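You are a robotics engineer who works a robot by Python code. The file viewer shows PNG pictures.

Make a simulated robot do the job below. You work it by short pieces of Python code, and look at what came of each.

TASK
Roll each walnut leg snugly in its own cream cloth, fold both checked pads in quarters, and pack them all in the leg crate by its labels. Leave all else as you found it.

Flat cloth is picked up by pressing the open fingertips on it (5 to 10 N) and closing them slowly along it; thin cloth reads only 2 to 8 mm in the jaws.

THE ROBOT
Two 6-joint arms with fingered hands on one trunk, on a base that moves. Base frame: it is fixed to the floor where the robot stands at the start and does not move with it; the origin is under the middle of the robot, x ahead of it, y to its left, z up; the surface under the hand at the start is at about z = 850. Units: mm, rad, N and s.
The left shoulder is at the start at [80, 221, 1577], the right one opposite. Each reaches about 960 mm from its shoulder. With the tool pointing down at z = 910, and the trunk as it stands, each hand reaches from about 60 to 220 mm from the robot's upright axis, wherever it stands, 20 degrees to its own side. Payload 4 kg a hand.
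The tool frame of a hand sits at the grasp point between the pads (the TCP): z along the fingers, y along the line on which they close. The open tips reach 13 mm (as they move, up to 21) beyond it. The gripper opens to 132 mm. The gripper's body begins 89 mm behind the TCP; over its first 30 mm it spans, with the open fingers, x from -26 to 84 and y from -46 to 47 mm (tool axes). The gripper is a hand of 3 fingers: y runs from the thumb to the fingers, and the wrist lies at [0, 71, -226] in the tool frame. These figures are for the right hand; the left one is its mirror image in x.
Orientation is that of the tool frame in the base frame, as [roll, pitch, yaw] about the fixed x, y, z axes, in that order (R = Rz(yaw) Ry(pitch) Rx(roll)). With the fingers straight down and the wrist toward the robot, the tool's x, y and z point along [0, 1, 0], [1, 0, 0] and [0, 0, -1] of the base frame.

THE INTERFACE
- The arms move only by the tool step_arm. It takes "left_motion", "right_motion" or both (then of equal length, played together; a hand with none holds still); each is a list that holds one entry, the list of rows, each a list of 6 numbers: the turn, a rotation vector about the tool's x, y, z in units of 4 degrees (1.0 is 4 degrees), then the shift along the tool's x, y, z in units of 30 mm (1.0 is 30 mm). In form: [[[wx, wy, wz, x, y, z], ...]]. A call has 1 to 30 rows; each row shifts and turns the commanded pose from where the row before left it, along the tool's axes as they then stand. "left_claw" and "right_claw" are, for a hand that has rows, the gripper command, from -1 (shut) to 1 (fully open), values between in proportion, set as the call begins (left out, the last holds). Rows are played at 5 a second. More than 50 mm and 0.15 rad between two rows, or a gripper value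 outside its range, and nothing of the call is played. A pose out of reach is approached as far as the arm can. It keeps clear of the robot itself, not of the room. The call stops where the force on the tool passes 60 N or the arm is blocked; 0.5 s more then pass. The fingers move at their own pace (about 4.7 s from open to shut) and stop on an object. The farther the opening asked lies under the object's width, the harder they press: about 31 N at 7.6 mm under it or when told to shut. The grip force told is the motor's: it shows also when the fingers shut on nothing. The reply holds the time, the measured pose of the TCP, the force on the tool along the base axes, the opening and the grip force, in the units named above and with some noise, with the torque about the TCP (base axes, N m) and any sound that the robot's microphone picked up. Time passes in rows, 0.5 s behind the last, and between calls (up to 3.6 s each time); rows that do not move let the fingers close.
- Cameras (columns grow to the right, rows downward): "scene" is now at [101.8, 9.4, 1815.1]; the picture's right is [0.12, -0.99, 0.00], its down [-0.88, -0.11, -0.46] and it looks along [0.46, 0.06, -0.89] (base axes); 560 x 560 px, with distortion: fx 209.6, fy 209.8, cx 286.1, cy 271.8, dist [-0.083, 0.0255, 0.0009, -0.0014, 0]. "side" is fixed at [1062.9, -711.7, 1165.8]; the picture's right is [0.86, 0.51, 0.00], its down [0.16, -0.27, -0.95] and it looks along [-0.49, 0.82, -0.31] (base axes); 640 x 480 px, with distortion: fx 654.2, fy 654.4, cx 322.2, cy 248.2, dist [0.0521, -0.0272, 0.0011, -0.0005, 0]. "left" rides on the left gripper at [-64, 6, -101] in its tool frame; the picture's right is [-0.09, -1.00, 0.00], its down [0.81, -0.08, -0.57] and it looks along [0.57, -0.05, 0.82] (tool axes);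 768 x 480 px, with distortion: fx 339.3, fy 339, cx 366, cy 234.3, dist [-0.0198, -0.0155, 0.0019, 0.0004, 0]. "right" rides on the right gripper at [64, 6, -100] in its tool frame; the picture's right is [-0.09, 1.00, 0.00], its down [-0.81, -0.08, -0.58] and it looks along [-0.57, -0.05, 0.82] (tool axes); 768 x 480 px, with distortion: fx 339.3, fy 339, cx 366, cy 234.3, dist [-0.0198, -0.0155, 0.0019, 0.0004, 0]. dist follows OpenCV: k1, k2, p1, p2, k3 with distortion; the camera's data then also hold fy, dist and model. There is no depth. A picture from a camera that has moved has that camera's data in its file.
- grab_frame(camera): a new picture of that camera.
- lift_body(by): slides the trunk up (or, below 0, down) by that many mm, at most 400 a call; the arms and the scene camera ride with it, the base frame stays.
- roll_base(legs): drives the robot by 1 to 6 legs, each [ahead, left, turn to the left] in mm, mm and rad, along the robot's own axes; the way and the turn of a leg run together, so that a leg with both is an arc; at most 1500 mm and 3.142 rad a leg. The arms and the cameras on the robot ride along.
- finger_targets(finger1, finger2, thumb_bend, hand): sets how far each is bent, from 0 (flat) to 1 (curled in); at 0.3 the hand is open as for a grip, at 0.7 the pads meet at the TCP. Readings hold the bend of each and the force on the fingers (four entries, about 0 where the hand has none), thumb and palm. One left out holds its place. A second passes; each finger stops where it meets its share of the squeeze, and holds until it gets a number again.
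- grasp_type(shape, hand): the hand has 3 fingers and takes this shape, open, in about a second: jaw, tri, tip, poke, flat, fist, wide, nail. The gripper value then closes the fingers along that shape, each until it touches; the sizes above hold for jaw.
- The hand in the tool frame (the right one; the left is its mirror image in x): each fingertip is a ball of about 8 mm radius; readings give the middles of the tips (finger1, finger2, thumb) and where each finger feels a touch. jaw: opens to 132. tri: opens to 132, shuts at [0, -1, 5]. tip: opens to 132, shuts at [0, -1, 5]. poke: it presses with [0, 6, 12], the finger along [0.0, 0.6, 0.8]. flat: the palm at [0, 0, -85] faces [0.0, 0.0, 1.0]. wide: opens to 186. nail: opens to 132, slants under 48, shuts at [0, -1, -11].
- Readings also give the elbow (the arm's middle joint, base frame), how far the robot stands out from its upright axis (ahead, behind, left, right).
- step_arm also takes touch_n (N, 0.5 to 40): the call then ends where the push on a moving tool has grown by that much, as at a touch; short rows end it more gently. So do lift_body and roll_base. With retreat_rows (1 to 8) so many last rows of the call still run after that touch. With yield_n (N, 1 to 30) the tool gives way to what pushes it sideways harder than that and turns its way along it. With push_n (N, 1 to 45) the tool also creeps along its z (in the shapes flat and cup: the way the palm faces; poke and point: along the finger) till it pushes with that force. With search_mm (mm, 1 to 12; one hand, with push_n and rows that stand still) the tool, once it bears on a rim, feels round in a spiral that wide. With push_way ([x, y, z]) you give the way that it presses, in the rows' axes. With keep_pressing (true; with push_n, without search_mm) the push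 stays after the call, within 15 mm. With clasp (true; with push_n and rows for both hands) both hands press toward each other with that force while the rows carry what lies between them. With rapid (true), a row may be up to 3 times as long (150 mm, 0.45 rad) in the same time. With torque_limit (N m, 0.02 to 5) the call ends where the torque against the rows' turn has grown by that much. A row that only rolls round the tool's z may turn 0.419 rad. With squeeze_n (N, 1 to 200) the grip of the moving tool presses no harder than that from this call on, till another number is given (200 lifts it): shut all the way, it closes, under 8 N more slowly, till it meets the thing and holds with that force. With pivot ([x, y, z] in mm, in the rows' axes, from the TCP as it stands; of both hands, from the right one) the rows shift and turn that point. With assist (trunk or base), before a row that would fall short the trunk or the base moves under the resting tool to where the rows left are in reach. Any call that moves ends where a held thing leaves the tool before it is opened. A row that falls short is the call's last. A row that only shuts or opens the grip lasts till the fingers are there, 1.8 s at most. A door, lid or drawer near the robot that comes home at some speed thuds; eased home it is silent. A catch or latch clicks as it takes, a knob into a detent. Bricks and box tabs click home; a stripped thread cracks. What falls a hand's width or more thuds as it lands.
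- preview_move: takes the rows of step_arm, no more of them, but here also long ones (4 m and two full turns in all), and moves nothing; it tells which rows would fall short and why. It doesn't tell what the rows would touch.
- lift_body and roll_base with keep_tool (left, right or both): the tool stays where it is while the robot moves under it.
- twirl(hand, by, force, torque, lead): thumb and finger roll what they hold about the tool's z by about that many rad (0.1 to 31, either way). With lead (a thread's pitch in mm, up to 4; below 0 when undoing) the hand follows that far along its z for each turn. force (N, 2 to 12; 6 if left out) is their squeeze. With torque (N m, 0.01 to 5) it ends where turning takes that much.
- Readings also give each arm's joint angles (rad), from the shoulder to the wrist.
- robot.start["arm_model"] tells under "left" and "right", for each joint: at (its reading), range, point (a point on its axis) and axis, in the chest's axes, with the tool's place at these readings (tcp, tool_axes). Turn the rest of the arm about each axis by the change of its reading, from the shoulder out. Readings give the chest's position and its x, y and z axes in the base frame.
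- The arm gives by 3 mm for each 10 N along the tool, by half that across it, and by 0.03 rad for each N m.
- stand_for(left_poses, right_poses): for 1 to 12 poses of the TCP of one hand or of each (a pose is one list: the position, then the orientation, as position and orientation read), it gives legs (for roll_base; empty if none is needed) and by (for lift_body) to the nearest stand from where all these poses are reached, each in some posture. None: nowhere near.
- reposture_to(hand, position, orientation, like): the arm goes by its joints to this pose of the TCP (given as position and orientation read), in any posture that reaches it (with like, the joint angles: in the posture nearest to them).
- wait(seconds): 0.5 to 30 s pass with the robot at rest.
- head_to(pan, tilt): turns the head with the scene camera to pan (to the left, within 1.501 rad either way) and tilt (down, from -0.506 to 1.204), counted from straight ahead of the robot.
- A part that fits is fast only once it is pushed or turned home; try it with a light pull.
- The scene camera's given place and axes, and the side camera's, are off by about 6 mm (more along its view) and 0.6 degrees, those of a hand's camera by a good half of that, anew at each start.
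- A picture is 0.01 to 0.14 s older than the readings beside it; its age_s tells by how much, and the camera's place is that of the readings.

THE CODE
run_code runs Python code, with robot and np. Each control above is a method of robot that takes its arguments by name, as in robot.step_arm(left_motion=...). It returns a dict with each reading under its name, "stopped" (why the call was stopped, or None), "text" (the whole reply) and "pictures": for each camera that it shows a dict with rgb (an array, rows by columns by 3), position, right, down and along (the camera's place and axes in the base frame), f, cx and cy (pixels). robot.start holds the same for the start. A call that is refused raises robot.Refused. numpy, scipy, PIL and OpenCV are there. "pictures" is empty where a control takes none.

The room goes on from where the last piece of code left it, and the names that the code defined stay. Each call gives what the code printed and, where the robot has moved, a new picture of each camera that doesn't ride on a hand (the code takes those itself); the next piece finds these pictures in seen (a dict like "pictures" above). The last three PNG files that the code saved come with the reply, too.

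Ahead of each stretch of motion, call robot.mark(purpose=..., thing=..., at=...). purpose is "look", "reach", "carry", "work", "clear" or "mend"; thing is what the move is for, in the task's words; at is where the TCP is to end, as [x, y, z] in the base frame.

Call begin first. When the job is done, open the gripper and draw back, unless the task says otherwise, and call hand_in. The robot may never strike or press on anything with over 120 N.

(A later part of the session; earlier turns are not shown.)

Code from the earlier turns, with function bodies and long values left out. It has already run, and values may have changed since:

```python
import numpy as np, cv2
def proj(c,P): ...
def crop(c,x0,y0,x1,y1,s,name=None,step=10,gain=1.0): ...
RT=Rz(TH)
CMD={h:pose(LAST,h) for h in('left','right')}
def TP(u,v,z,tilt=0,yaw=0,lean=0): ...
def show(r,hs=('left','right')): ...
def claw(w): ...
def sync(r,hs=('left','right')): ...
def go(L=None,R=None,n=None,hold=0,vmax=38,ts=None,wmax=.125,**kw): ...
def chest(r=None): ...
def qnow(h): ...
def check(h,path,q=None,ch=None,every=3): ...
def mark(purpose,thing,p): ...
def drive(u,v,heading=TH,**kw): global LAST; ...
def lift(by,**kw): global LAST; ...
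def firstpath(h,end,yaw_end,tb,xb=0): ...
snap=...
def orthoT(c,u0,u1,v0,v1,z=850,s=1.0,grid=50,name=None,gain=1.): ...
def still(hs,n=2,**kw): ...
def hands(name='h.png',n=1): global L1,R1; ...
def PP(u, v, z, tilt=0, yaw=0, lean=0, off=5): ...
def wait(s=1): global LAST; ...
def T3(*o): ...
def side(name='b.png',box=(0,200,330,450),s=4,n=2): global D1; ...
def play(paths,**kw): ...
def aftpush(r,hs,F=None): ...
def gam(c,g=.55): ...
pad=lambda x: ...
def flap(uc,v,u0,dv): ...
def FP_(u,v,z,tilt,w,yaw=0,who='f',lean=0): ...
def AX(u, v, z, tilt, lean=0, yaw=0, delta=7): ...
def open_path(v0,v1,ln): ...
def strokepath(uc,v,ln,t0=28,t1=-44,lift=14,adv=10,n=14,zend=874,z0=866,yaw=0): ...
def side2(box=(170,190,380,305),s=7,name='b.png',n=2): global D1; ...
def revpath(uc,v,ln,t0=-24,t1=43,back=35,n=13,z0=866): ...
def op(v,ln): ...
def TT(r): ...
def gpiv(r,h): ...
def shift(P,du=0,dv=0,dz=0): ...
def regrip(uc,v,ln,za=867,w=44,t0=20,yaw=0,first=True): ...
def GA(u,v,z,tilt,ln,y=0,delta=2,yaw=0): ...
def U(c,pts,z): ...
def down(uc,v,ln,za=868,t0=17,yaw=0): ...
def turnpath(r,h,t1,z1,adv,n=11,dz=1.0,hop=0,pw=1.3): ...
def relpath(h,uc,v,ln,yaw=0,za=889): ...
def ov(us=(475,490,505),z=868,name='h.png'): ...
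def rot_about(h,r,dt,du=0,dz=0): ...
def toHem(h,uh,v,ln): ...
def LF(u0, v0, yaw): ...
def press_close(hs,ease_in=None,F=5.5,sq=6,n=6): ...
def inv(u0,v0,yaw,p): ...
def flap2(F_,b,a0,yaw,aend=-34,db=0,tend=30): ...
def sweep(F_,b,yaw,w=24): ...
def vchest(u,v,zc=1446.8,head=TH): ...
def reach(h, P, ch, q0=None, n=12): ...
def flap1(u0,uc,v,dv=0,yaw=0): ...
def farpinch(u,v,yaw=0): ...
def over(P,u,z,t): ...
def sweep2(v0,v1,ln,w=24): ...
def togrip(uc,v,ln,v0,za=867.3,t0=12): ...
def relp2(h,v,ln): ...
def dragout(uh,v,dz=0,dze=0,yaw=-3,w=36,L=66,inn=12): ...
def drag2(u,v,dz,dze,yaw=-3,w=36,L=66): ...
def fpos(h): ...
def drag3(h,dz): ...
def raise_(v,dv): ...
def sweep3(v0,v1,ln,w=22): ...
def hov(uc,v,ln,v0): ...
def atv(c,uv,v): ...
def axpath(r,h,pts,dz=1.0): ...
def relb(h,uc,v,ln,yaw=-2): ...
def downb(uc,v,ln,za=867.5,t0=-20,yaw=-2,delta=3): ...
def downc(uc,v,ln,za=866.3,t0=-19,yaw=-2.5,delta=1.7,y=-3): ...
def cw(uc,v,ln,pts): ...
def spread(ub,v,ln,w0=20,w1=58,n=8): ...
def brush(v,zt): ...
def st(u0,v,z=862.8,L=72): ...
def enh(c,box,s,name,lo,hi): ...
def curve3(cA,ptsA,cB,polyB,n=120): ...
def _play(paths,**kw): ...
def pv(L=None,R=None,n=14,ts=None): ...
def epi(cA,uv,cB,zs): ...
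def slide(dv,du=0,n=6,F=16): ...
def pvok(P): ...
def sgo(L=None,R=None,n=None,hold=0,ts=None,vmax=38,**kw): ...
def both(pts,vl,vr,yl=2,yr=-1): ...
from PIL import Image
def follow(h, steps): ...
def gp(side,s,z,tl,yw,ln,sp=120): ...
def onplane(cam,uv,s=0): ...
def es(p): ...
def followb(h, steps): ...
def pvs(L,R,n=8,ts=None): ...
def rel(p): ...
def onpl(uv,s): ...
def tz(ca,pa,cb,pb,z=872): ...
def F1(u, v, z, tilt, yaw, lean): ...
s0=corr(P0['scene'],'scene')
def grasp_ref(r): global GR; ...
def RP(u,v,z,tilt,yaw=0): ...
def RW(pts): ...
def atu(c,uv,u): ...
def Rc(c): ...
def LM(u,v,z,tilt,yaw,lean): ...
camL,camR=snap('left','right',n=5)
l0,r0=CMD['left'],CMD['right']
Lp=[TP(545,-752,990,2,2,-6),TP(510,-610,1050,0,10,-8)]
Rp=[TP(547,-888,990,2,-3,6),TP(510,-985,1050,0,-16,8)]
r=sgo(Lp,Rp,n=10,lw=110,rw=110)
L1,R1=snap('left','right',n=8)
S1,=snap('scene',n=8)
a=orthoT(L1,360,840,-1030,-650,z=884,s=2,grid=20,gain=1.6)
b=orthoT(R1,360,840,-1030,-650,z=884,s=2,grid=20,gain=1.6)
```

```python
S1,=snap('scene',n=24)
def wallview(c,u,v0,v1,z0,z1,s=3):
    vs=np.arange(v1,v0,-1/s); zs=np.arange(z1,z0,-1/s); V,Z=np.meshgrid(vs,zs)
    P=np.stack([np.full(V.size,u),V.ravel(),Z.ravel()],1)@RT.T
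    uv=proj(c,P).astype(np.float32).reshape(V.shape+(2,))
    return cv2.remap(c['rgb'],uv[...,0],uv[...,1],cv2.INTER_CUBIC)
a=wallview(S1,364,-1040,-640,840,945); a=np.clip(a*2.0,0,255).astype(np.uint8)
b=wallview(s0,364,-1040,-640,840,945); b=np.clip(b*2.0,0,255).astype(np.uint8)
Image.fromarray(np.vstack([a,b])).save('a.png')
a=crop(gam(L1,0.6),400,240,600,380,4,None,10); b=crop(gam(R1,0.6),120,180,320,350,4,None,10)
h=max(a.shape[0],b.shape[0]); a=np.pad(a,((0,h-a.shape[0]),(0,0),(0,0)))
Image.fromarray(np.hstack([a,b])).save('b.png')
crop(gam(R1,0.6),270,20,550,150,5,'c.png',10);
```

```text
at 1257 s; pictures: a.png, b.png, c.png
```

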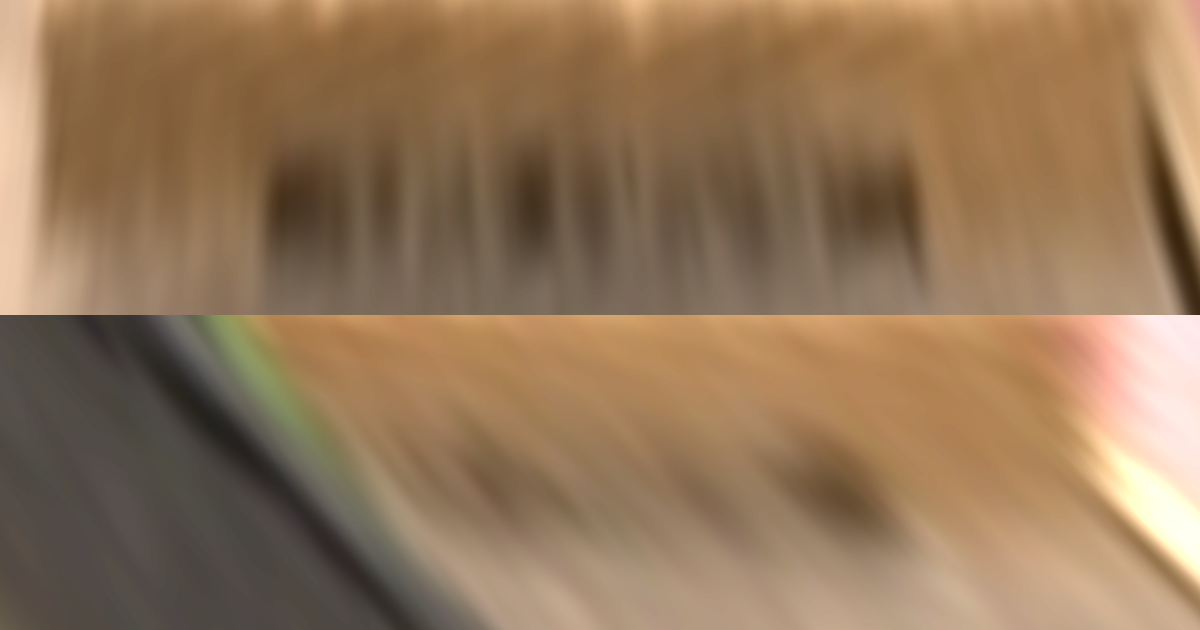

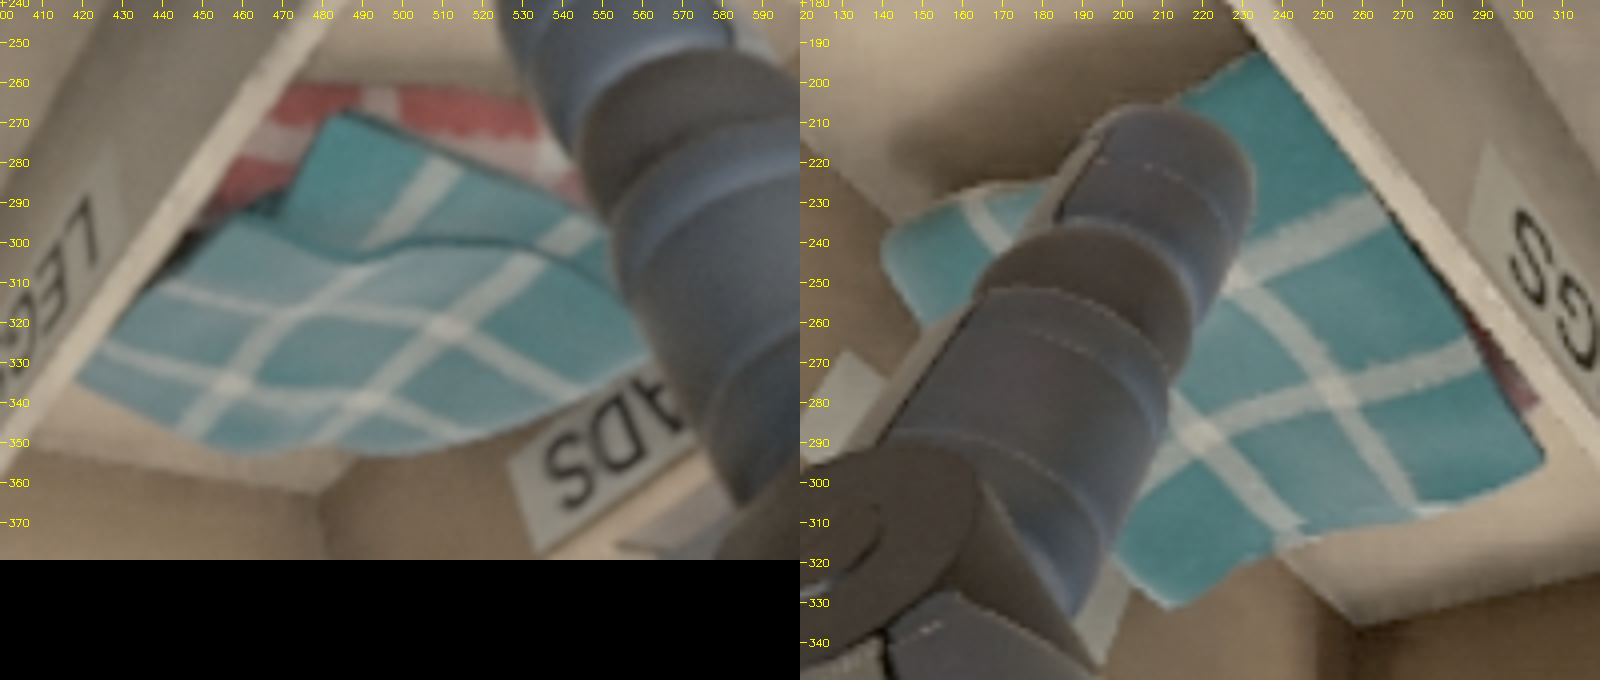

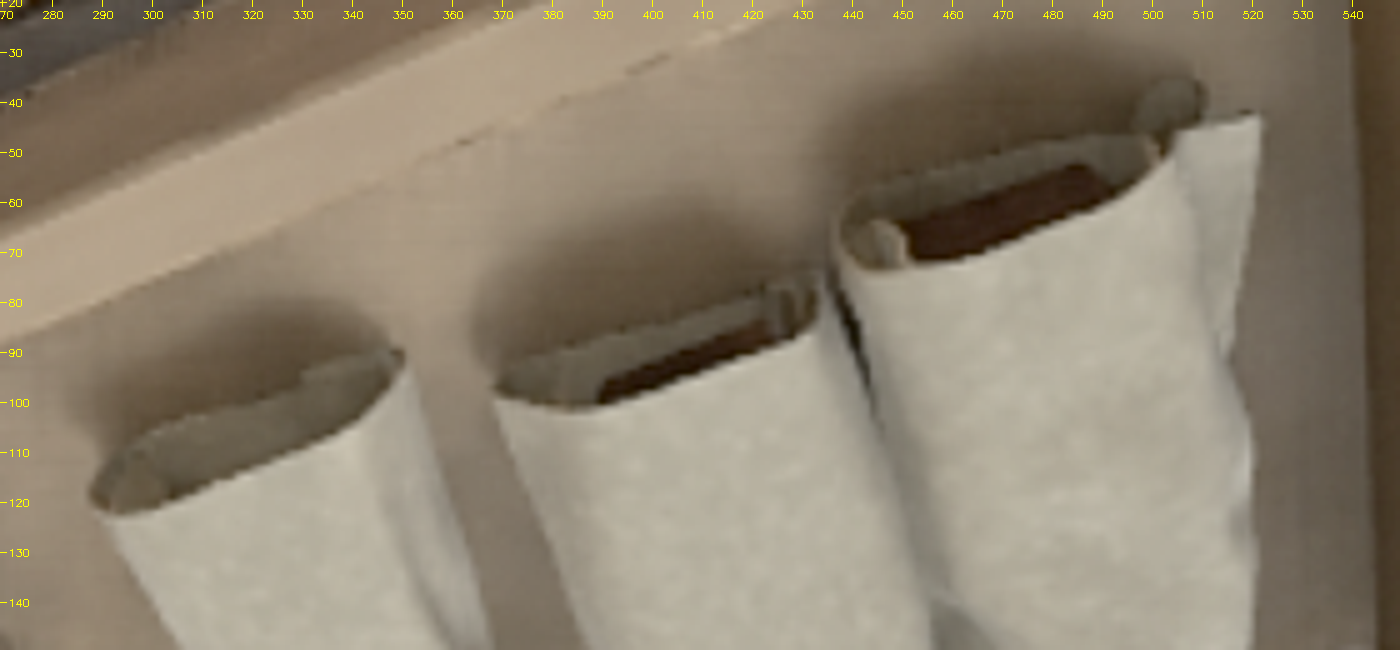

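```python
print('inner corner',T3((L1,(484,268)),(R1,(306,295))))
print('top corner',T3((L1,(459,293)),(R1,(286,260))))
print('far-left',T3((R1,(212,330)),(S1,(305,232.5))))
print('far-right',T3((R1,(141,245)),(S1,(333,240))))
print('cross near-left',T3((L1,(471,315)),(R1,(255,281))))
print('cross far-left',T3((L1,(510,321)),(R1,(220,290))))
print('cross near-right',T3((L1,(457,336)),(R1,(226,250))))
```

```text
inner corner (array([ 678.8, -765.6,  889.7]), array([2.7, 2.7]))
top corner (array([ 677.4, -822.6,  880.4]), array([4.5, 4.5]))
far-left (array([ 797.3, -781.2,  918.8]), array([0.3, 0.3]))
far-right (array([ 788. , -917.1,  897. ]), array([0.8, 0.8]))
cross near-left (array([ 699.4, -832.9,  906.3]), array([2.9, 2.9]))
cross far-left (array([ 750. , -831.7,  904.8]), array([1.2, 1.2]))
cross near-right (array([ 703.9, -882.5,  903.6]), array([0.7, 0.7]))
at 1257 s; pictures: none, as the robot has not moved
```

```python
for z in (890,897,903): print(z,'top',U(L1,[(459,293)],z),'inner',U(L1,[(484,268)],z))
a=crop(gam(camL,0.6),560,200,768,370,4,None,10); b=crop(gam(S1,0.8),290,225,340,270,15,None,5)
h=max(a.shape[0],b.shape[0]); a=np.pad(a,((0,h-a.shape[0]),(0,0),(0,0))); b=np.pad(b,((0,h-b.shape[0]),(0,0),(0,0)))
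Image.fromarray(np.hstack([a,b])).save('a.png')
```

```text
890 top [[675.7, -814.6, 890.0]] inner [[682.1, -766.9, 890.0]]
897 top [[670.4, -806.6, 897.0]] inner [[676.6, -760.3, 897.0]]
903 top [[665.8, -799.8, 903.0]] inner [[671.9, -754.6, 903.0]]
at 1257 s; pictures: a.png
```

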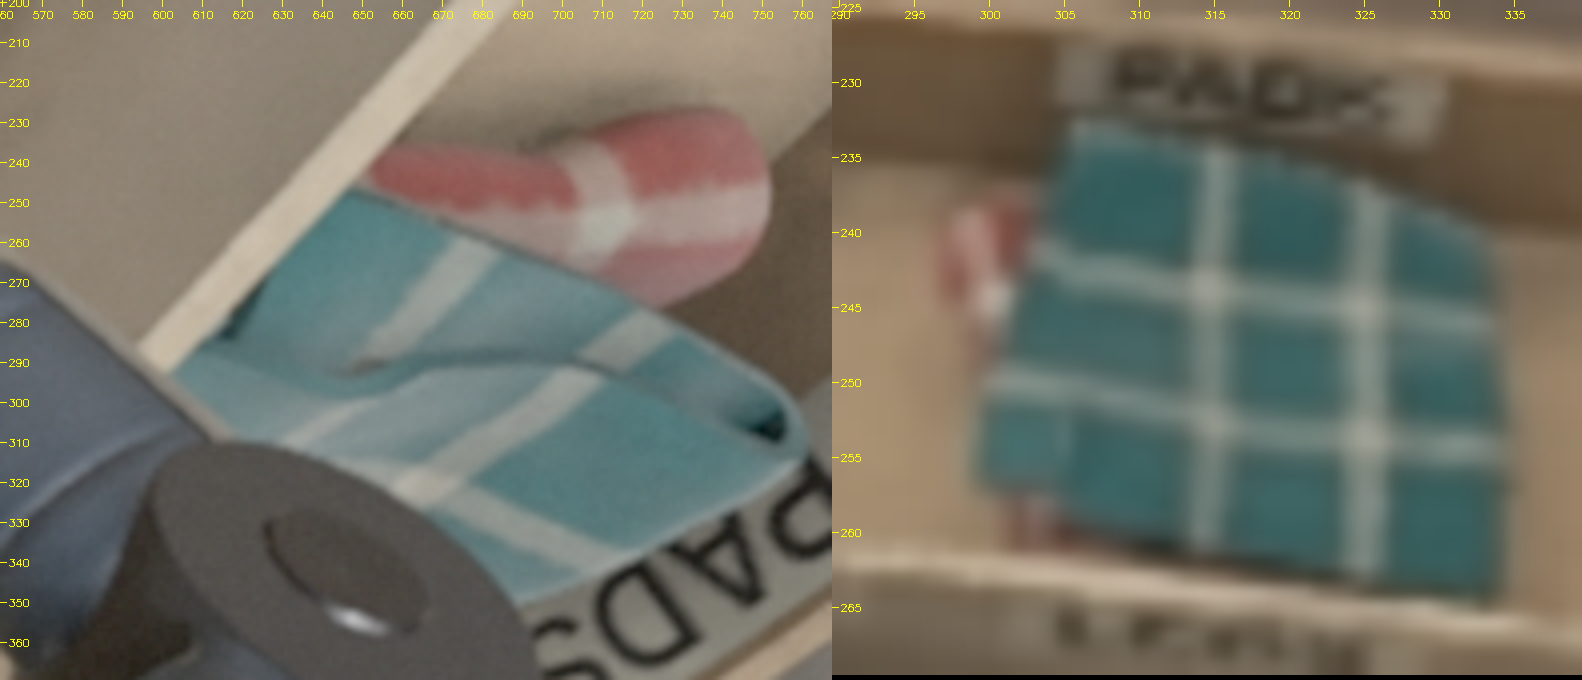

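Request:
hand_in()

```text
Handed in.
```

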